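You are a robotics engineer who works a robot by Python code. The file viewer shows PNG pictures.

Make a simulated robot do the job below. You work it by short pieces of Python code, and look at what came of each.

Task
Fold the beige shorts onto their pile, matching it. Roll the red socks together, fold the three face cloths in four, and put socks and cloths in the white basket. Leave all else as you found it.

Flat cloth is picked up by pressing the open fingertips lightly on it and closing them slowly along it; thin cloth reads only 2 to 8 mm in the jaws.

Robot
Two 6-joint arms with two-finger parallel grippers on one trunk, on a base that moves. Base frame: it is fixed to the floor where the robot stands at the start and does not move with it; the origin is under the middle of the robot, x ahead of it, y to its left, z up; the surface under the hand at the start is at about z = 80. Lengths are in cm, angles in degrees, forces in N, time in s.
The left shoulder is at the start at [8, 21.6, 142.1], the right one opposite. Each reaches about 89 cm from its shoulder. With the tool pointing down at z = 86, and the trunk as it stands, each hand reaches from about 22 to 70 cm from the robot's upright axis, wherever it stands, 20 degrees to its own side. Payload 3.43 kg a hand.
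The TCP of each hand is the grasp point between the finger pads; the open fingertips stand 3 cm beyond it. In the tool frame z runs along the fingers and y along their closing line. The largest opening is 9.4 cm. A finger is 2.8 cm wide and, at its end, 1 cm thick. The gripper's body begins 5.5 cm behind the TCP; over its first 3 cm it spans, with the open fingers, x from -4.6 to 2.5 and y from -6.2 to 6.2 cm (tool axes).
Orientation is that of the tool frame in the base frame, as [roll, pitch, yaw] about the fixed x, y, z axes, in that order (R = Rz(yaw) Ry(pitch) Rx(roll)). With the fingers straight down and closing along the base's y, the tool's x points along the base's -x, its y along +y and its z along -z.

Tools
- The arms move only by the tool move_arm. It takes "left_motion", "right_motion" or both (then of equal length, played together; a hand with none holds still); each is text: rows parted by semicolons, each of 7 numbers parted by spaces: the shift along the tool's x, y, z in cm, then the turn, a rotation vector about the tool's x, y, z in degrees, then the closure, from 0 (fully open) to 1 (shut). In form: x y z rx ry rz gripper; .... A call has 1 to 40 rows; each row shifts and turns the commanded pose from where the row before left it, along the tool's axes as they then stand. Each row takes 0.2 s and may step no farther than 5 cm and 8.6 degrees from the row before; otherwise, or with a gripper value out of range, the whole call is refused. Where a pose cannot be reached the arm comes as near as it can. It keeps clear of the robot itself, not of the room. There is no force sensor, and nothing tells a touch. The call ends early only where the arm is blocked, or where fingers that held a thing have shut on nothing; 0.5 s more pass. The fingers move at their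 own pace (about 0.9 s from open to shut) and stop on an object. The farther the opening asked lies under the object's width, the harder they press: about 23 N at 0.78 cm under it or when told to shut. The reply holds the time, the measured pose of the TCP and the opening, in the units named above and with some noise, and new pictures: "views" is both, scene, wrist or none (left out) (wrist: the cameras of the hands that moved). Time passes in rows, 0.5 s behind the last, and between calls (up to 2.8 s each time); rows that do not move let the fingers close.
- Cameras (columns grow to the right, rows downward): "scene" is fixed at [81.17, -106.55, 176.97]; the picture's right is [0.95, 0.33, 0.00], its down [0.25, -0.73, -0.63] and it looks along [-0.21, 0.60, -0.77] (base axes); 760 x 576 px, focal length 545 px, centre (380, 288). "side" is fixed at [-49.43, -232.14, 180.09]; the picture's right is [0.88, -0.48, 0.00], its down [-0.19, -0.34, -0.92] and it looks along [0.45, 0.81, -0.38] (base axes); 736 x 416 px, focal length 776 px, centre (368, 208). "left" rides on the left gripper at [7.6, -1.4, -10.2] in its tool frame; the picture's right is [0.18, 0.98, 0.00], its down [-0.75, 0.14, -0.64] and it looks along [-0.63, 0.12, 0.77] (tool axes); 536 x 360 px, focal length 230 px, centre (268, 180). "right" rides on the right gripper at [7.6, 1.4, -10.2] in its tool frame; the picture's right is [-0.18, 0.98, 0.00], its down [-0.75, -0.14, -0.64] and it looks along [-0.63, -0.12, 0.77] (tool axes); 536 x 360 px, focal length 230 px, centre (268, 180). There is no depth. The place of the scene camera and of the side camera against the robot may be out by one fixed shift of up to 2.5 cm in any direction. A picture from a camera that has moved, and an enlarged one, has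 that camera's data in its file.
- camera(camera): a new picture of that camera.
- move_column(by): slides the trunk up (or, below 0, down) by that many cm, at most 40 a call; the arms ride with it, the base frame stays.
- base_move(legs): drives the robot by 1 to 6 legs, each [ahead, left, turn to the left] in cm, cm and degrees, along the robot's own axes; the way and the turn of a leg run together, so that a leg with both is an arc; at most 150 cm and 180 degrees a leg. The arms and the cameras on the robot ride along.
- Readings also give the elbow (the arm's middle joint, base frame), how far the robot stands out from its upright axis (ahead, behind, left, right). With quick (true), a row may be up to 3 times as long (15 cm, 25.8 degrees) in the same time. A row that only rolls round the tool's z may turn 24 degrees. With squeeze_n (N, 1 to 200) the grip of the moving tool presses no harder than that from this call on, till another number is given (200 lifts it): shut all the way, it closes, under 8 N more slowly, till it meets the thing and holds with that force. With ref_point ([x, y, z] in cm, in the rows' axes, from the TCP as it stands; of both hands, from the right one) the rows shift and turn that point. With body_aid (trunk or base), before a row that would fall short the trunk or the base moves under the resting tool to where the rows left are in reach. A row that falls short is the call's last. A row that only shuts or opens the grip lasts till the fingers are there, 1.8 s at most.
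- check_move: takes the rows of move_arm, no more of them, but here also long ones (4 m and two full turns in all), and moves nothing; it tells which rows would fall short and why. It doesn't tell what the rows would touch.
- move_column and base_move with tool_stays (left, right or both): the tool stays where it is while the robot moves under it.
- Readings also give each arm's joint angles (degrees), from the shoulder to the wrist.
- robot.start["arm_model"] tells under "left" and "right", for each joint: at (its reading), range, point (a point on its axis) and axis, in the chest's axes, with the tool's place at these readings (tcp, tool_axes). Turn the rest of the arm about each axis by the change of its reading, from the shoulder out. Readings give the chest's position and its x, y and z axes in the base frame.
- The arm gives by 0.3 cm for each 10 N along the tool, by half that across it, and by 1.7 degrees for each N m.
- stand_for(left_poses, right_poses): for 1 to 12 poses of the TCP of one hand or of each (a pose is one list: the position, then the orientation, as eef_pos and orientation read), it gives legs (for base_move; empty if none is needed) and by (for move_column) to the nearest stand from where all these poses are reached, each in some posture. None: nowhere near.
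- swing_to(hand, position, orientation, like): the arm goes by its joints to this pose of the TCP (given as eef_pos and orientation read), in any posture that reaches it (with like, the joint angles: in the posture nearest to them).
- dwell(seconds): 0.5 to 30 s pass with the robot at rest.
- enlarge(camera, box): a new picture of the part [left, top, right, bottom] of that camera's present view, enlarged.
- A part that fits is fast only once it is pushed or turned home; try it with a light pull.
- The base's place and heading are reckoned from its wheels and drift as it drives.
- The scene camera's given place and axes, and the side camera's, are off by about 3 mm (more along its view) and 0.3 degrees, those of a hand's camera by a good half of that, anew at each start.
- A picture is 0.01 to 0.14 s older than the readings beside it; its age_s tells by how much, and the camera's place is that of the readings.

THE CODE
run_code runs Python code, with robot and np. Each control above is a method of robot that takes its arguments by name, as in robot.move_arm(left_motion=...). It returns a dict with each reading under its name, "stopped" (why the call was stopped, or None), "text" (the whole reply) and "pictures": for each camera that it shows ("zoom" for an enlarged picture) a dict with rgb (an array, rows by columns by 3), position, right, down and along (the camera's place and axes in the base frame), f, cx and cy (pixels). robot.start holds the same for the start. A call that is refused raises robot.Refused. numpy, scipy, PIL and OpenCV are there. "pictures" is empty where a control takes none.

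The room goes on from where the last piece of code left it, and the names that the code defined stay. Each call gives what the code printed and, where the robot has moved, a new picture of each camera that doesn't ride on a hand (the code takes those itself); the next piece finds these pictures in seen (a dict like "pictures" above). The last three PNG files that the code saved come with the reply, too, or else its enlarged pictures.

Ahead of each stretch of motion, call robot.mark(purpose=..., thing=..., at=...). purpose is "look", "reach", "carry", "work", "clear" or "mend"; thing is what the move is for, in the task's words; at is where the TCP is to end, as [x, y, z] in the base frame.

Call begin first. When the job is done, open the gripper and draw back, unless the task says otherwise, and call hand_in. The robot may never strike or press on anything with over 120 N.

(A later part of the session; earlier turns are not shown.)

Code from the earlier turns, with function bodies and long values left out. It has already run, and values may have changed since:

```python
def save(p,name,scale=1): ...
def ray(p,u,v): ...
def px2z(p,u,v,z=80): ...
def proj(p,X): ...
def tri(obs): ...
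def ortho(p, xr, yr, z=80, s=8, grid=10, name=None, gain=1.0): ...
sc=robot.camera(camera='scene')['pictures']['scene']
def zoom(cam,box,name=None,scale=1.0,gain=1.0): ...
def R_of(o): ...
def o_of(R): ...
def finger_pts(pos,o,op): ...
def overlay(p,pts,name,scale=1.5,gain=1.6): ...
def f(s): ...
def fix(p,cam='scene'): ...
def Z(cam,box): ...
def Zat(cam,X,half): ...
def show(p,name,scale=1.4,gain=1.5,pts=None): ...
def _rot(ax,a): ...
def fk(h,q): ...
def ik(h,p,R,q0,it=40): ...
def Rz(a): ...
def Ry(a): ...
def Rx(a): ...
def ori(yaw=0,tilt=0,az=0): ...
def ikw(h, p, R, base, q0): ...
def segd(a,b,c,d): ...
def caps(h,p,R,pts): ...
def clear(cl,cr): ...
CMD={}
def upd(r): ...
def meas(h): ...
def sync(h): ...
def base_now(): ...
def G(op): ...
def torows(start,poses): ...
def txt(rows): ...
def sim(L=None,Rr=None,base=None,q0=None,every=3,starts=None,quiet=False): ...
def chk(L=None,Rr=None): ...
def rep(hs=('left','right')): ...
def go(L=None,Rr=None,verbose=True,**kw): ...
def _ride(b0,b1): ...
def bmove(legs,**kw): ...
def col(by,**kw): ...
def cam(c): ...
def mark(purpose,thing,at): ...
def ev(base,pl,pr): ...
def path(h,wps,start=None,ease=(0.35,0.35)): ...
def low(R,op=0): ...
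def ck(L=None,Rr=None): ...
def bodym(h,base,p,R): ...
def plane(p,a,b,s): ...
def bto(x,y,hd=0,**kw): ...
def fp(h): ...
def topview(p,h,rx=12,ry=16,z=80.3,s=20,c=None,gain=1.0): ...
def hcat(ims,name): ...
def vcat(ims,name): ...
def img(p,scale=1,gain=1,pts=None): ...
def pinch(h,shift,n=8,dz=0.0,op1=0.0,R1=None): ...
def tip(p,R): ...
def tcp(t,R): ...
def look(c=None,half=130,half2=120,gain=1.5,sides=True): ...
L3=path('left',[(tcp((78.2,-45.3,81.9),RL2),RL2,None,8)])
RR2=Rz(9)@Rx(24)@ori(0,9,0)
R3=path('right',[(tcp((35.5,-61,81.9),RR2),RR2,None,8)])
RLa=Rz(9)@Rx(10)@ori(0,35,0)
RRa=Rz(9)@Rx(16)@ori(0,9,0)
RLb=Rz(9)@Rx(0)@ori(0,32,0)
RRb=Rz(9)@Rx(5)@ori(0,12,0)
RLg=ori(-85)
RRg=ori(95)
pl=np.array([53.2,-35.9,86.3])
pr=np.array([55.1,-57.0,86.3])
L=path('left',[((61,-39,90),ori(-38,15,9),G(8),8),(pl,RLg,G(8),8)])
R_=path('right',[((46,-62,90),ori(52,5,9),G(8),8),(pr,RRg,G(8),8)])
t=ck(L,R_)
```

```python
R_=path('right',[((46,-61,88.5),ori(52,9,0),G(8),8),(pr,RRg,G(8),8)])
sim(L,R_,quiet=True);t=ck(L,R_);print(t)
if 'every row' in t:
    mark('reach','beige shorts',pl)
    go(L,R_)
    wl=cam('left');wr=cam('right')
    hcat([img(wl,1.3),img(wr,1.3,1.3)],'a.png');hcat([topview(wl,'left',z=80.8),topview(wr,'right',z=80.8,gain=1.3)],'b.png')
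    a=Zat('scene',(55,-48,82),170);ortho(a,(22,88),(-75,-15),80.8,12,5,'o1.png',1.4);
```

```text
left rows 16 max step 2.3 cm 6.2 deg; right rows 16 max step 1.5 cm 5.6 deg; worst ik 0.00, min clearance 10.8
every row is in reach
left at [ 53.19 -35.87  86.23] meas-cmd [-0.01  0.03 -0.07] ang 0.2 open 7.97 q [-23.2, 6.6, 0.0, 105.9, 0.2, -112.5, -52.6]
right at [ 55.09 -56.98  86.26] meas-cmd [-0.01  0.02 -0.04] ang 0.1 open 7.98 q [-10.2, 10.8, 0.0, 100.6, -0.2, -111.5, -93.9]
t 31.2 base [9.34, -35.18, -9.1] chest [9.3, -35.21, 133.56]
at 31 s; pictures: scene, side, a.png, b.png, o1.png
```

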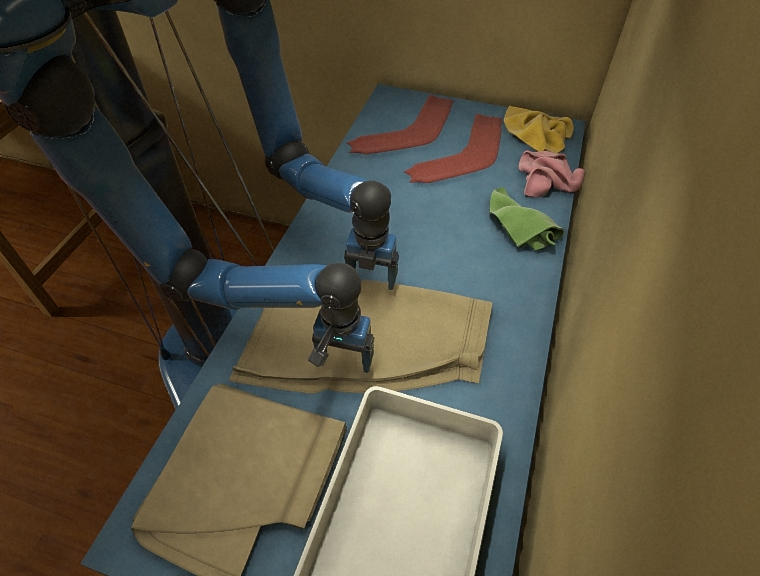

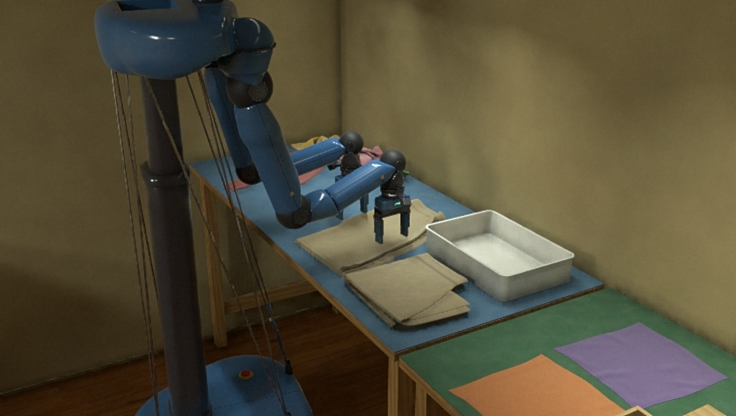

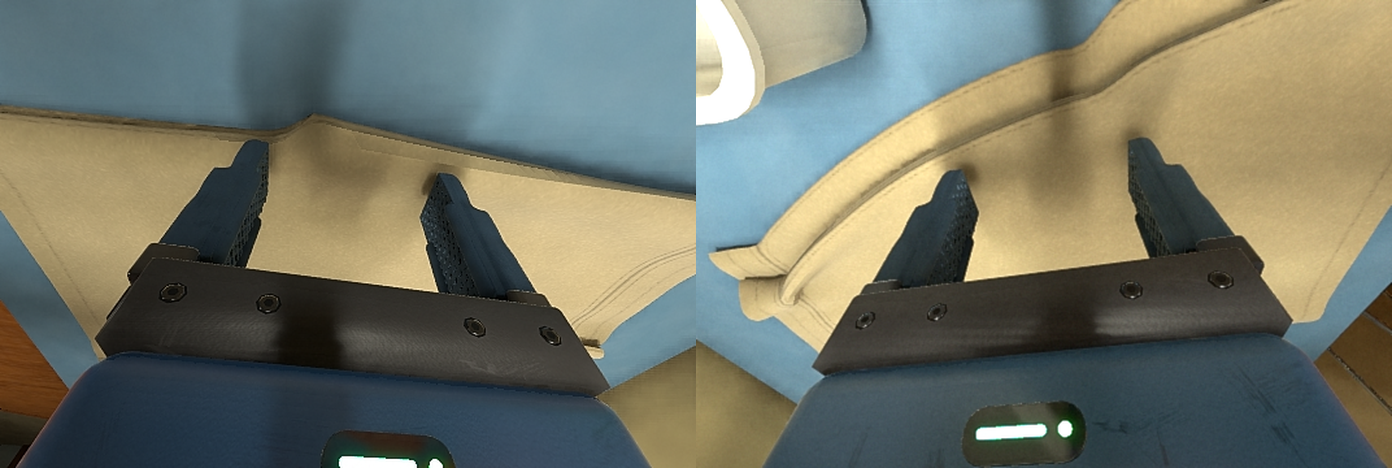

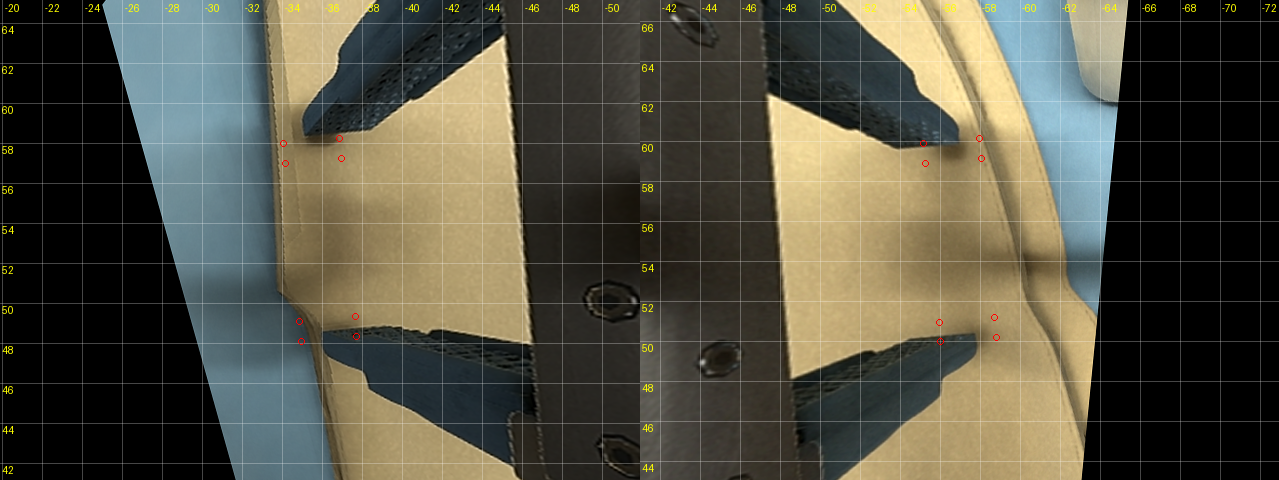

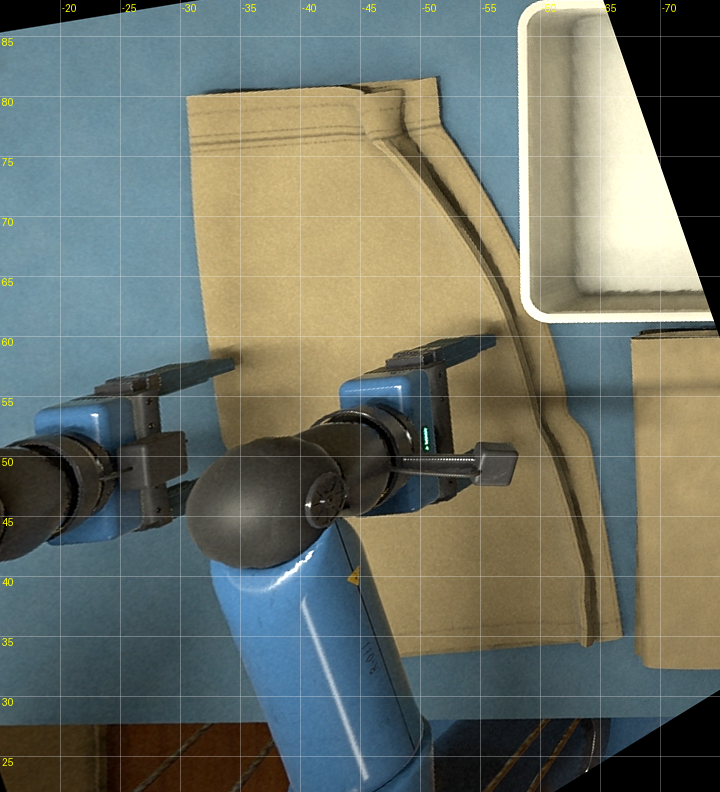

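```python
pl=np.array([53.2,-36.7,83.55]);pr=np.array([55.0,-56.8,83.55])
mark('reach','beige shorts',pl)
go(path('left',[(pl,None,None,4)]),path('right',[(pr,None,None,4)]))
wl=cam('left');wr=cam('right')
hcat([img(wl,1.3),img(wr,1.3,1.3)],'a.png')
```

```text
left at [ 53.12 -36.63  83.65] meas-cmd [-0.08  0.07  0.1 ] ang 0.4 open 7.97 q [-24.3, 6.2, 0.0, 101.5, 0.0, -107.6, -51.4]
right at [ 54.9  -56.73  83.63] meas-cmd [-0.1   0.07  0.08] ang 0.2 open 7.98 q [-10.5, 9.6, 0.0, 97.2, -0.2, -106.7, -93.4]
t 32.3 base [9.33, -35.18, -9.1] chest [9.17, -35.19, 133.58]
at 32 s; pictures: scene, side, a.png
```

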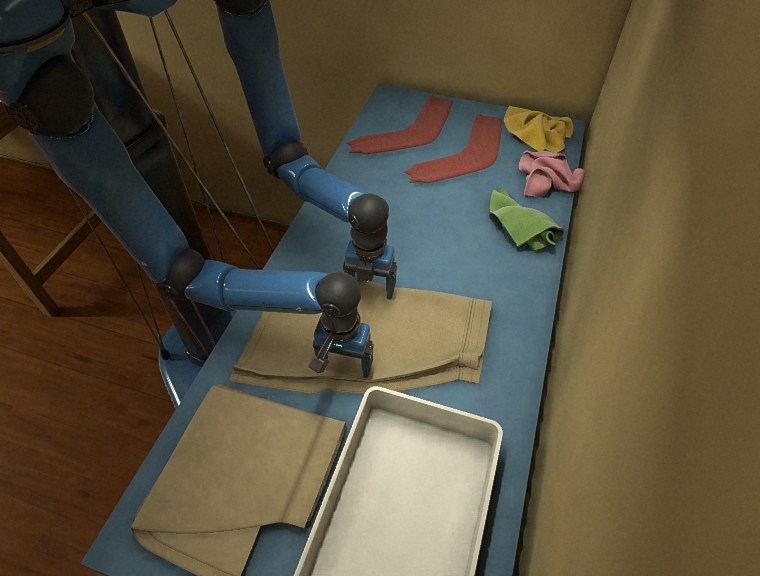

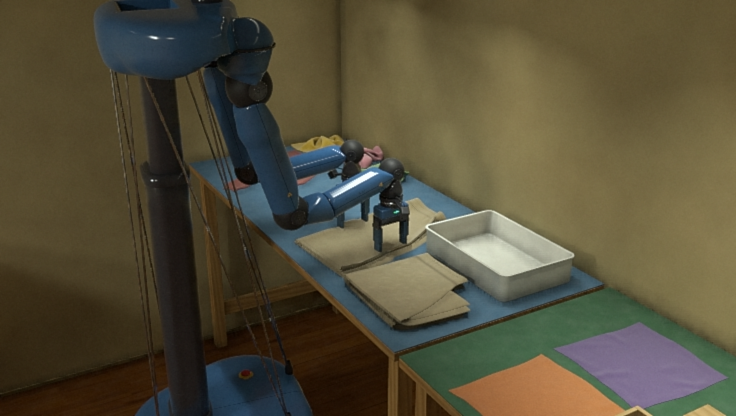

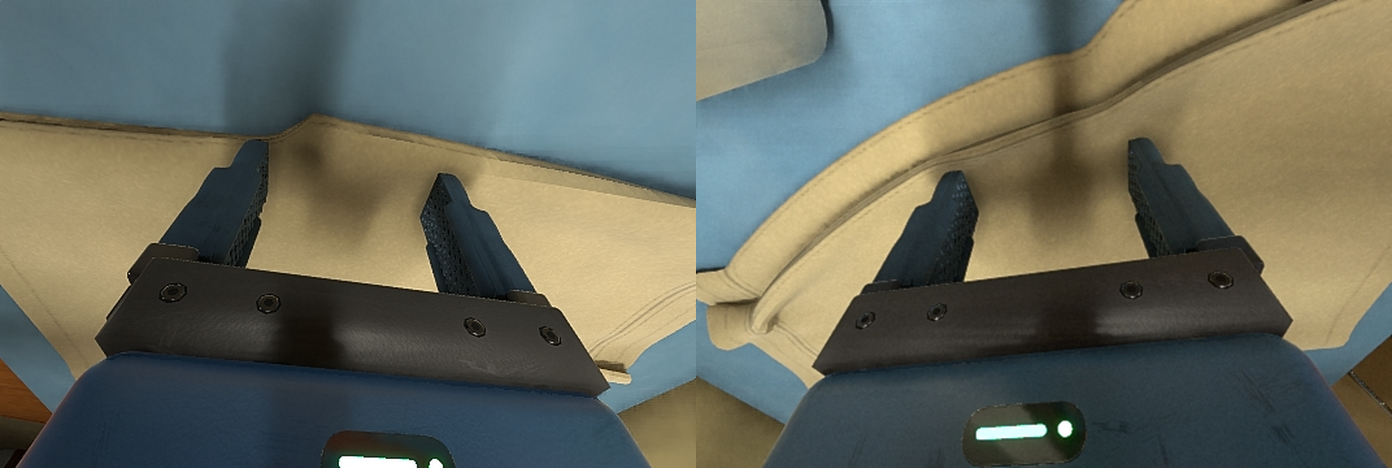

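```python
go(pinch('left',[0,0,0],n=10,dz=-0.05),pinch('right',[0,0,0],n=10,dz=-0.07))
wl=cam('left');wr=cam('right')
hcat([img(wl,1.3),img(wr,1.3,1.3)],'c.png')
a,b=look((54,-48,82),170,110)
```

```text
left at [ 53.2  -36.75  83.71] meas-cmd [ 0.   -0.05  0.21] ang 0.1 open 1.18 q [-24.4, 6.5, 0.0, 101.3, 0.0, -107.7, -51.5]
right at [ 54.98 -56.72  83.58] meas-cmd [-0.02  0.08  0.1 ] ang 0.3 open 0.87 q [-10.7, 9.8, 0.0, 96.9, -0.3, -106.7, -93.3]
t 37.9 base [9.34, -35.18, -9.1] chest [9.18, -35.22, 133.57]
at 38 s; pictures: scene, side, c.png, a.png, b.png
```

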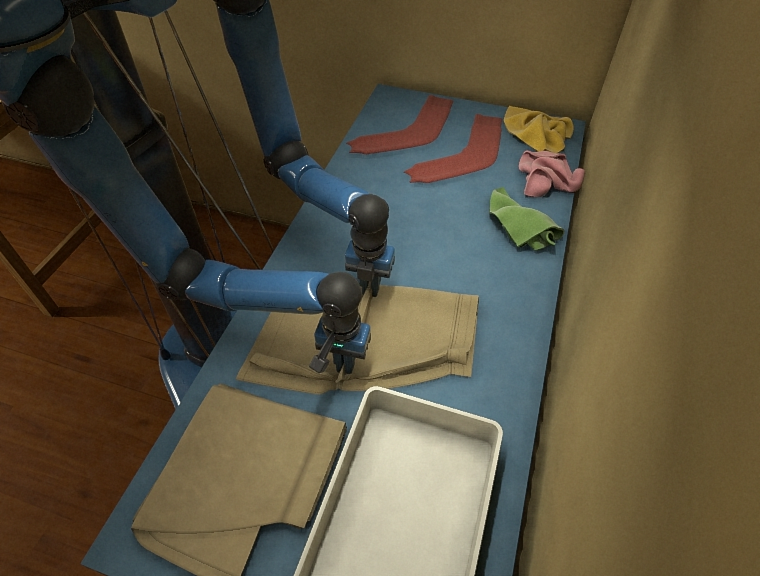

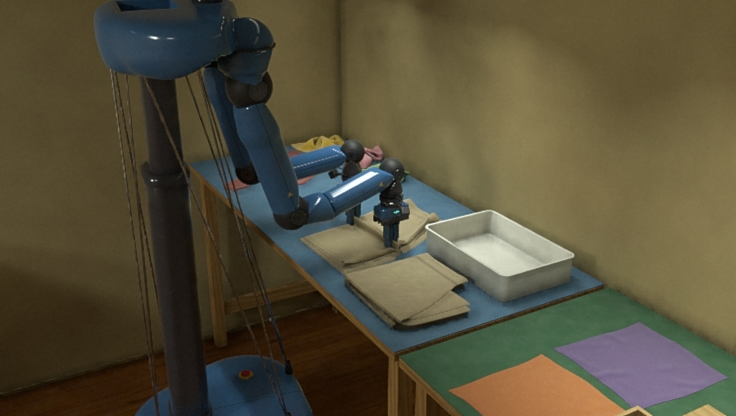

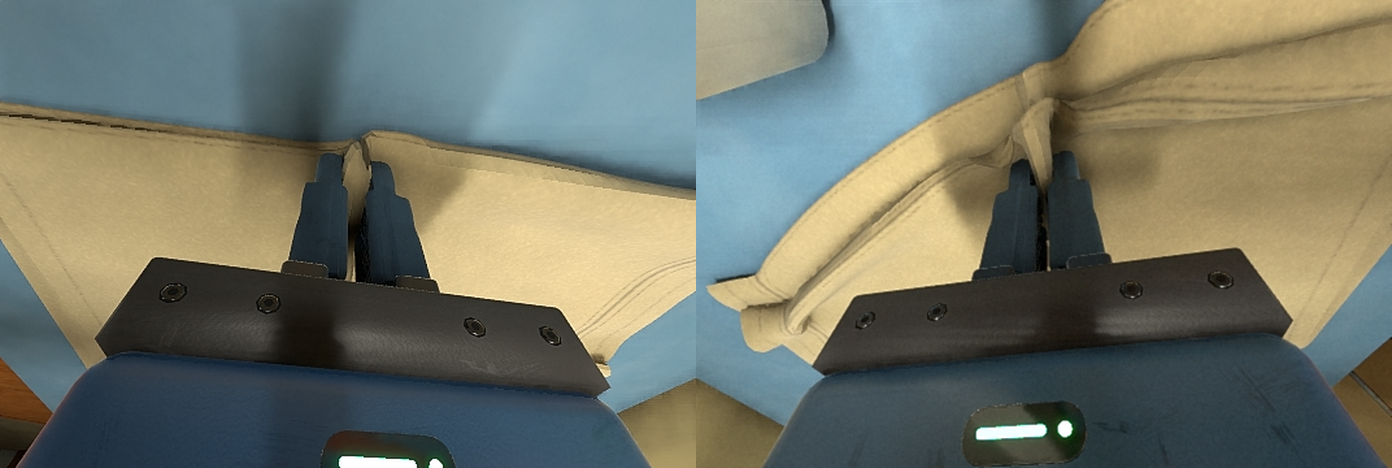

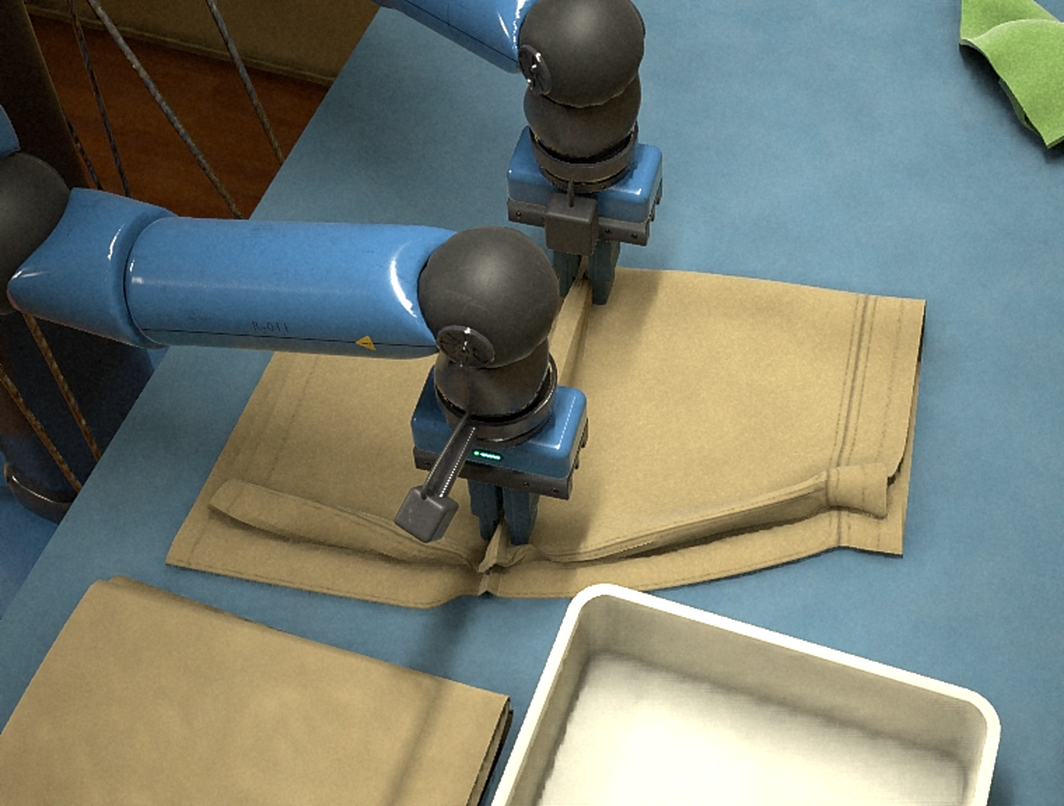

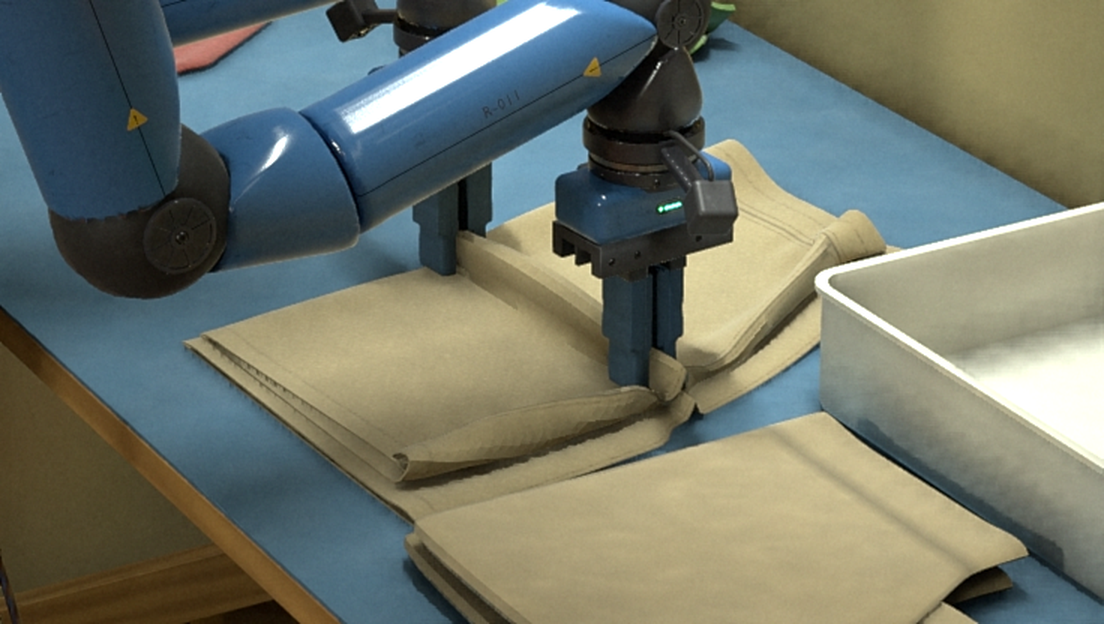

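```python
a=Zat('scene',(55,-59,81),63)
hcat([topview(wr,'right',rx=10,ry=9,z=80.4,s=32,c=np.array([55,-60,0]),gain=1.2),topview(a,'right',rx=10,ry=9,z=80.4,s=32,c=np.array([55,-60,0]),gain=1.5)],'a.png')
show(Z('right',[170,10,380,150]),'b.png',2,1.2)
show(Zat('side',(55,-59,81),62),'c.png',1.5,1.5)
```

```text
at 38 s; pictures: a.png, b.png, c.png
```

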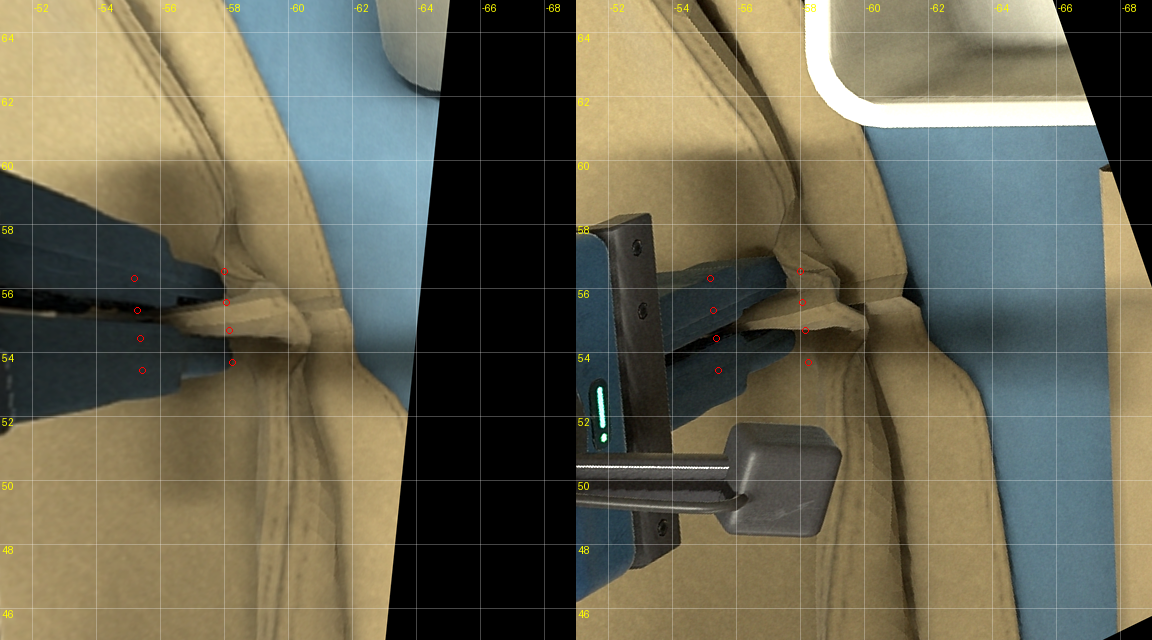

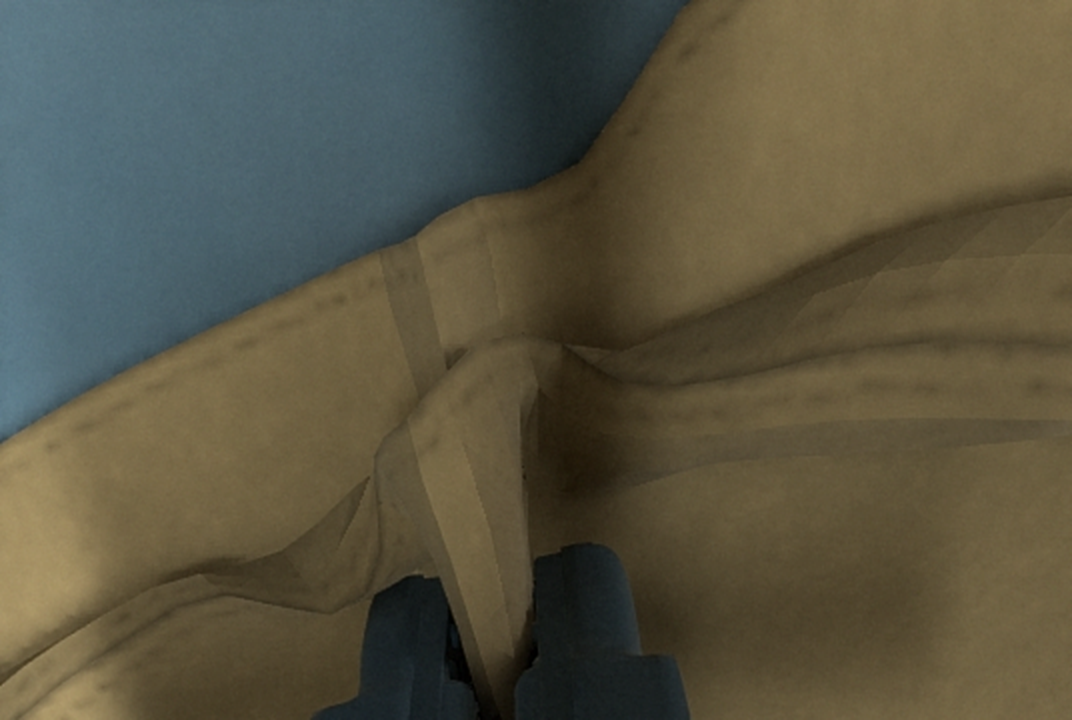

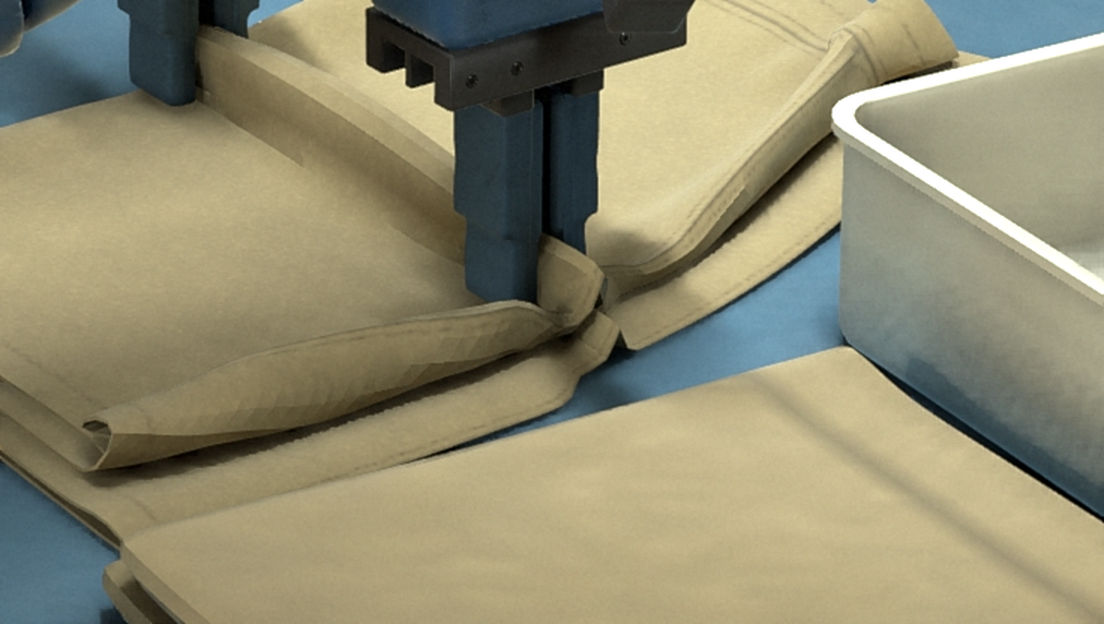

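```python
Rq=ori(106)
R_=path('right',[((55.0,-56.8,84.3),None,G(3.2),2),((55.1,-58.5,86.0),ori(100),G(5),3),((55.3,-61.0,85.3),Rq,G(5),2),((55.3,-61.0,83.12),Rq,G(5),4)])
t=ck(None,R_);print(t)
mark('mend','beige shorts',[55.3,-61,83.1])
go(None,R_)
wr=cam('right');show(Z('right',[150,10,400,190]),'b.png',2,1.3)
show(Zat('side',(55,-59,81),62),'c.png',1.5,1.5)
```

```text
every row is in reach
right at [ 55.21 -60.95  83.43] meas-cmd [-0.09  0.05  0.31] ang 0.3 open 4.96 q [-4.5, 10.2, 0.0, 96.1, 0.2, -106.0, -110.5]
t 41.0 base [9.34, -35.18, -9.1] chest [9.14, -35.19, 133.57]
at 41 s; pictures: scene, side, b.png, c.png
```

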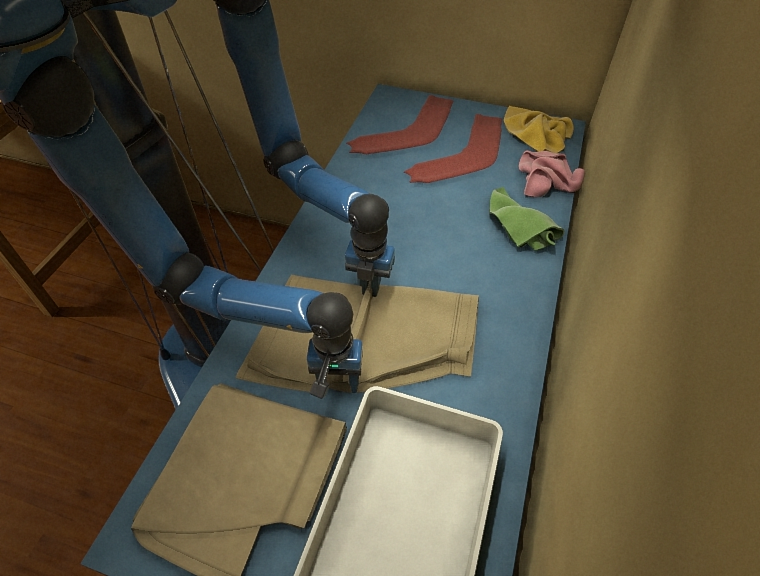

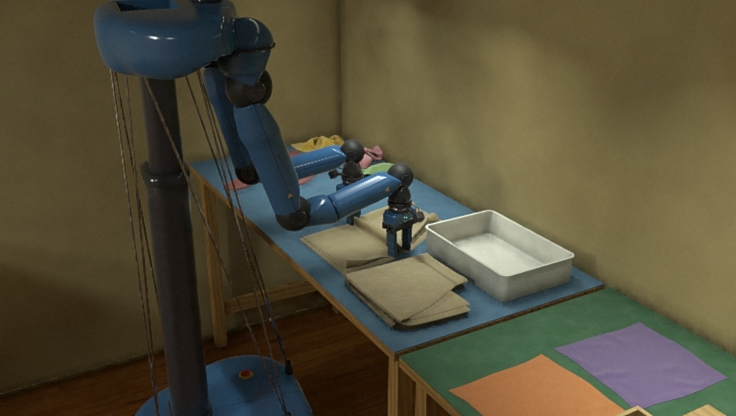

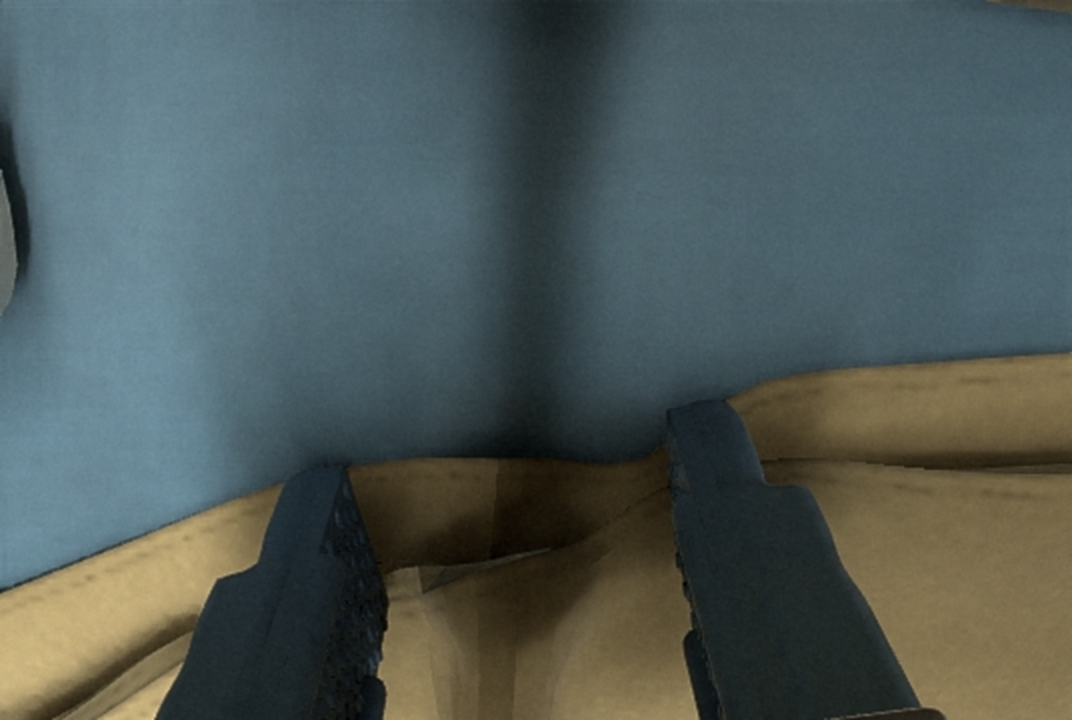

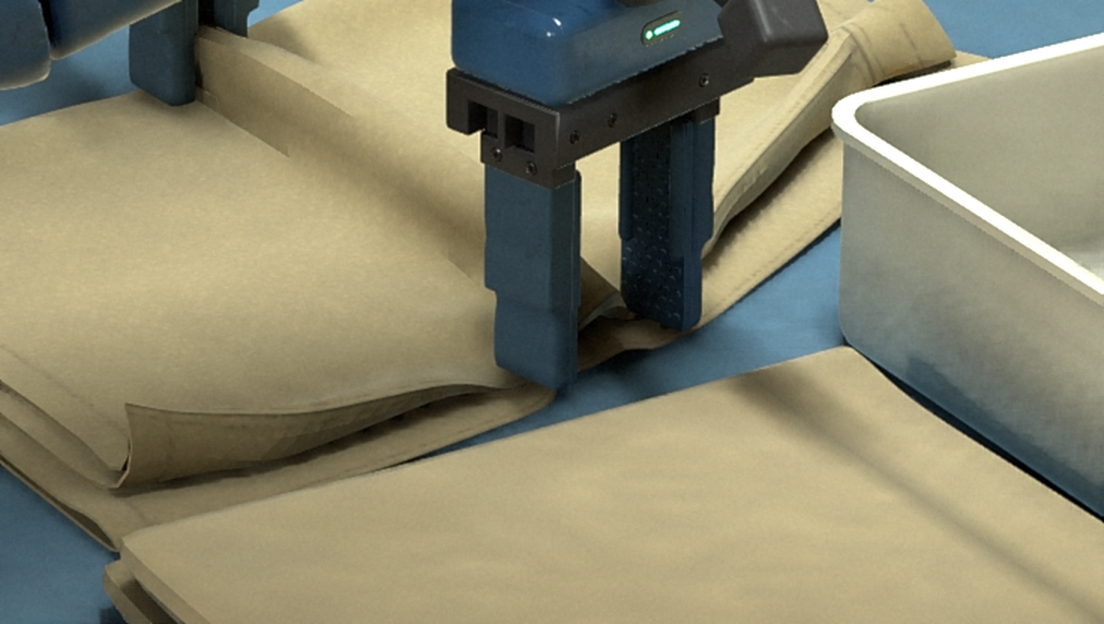

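```python
Rq2=Rz(16)@Ry(2.5)@ori(90)
p0=CMD['right'][0]
R1=path('right',[(p0+[0.13,0,0.05],Rq2,None,2)])
sv=CMD['right'];CMD['right']=R1[-1];R2=pinch('right',[0,0.2,0],n=8);CMD['right']=sv
go(None,R1+R2)
show(Z('right',[150,10,400,190]),'b.png',2,1.3)
show(Zat('side',(55,-59,81),62),'c.png',1.5,1.5)
show(Zat('scene',(55,-55,81),110),'a.png',1.4,1.5)
```

```text
right at [ 55.44 -60.81  83.44] meas-cmd [ 0.01 -0.01  0.27] ang 0.2 open 0.85 q [-5.2, 11.9, 0.0, 93.7, -0.6, -108.0, -110.1]
t 44.1 base [9.34, -35.19, -9.1] chest [9.15, -35.22, 133.57]
at 44 s; pictures: scene, side, b.png, c.png, a.png
```

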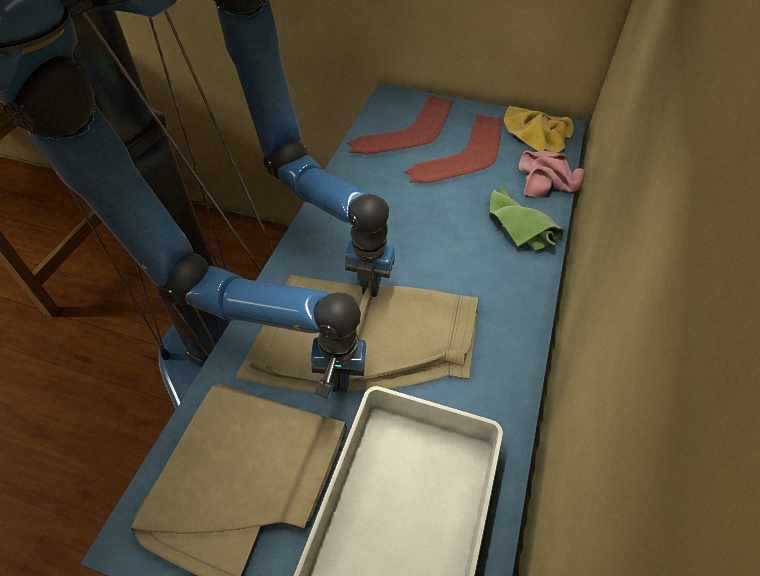

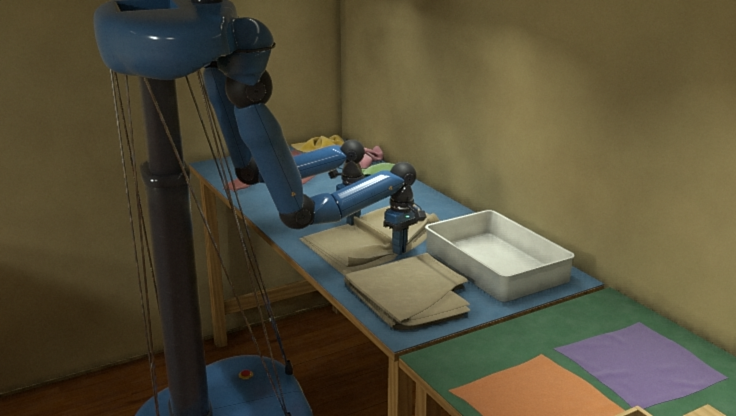

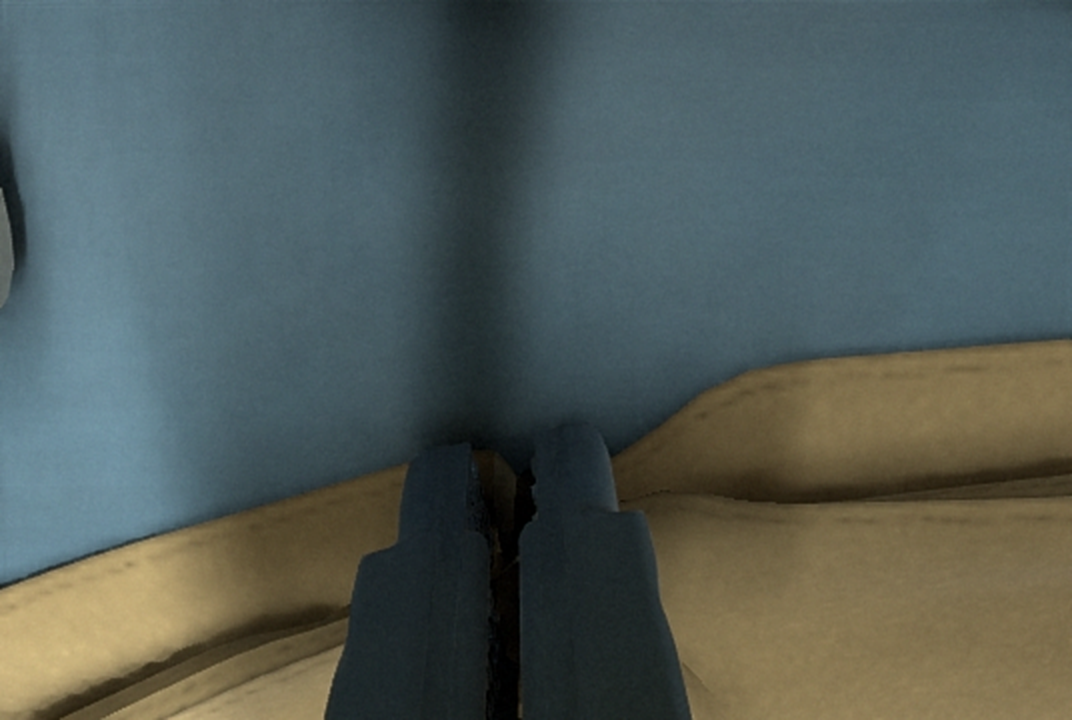

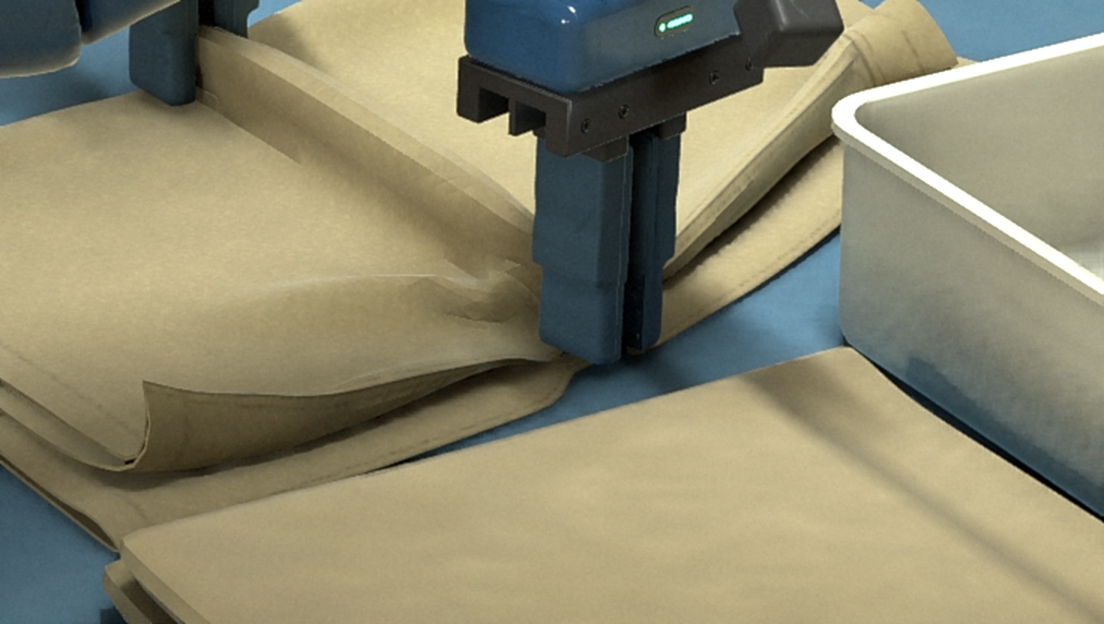

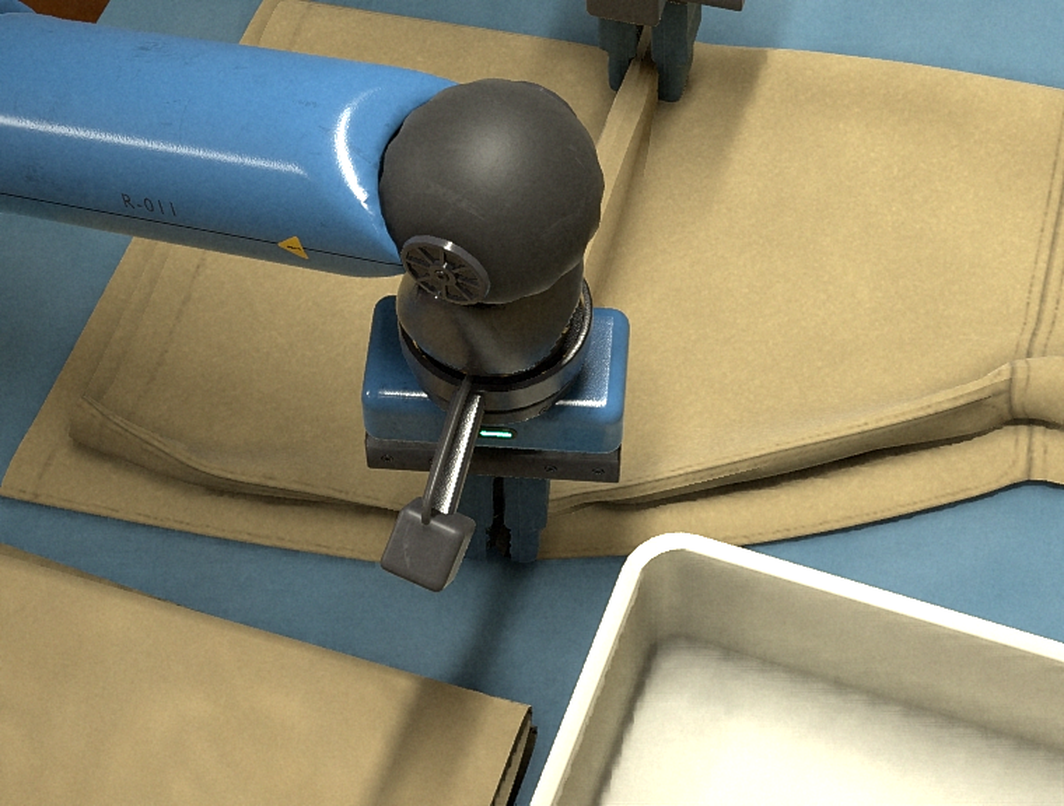

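```python
pl=CMD['left'][0];pr=CMD['right'][0]
L=path('left',[((pl[0],pl[1],88),ori(-85,6,5),None,6)]);R_=path('right',[((pr[0],pr[1],88),ori(101,6,5),None,6)])
t=ck(L,R_);print(t)
mark('carry','beige shorts',L[-1][0])
go(L,R_)
show(Z('right',[120,0,430,210]),'b.png',2,1.3)
show(Zat('side',(55,-52,84),90),'c.png',1.5,1.5)
show(Zat('scene',(55,-50,83),150),'a.png',1.4,1.5)
```

```text
every row is in reach
left at [ 53.22 -36.68  87.92] meas-cmd [ 0.02  0.02 -0.08] ang 0.3 open 1.09 q [-26.3, 5.8, 0.0, 110.0, -4.0, -111.4, -51.2]
right at [ 55.38 -60.76  87.92] meas-cmd [-0.05  0.04 -0.08] ang 0.2 open 0.83 q [-4.4, 8.8, 0.0, 106.1, 1.0, -108.9, -105.3]
t 45.8 base [9.33, -35.18, -9.1] chest [9.28, -35.22, 133.56]
at 46 s; pictures: scene, side, b.png, c.png, a.png
```

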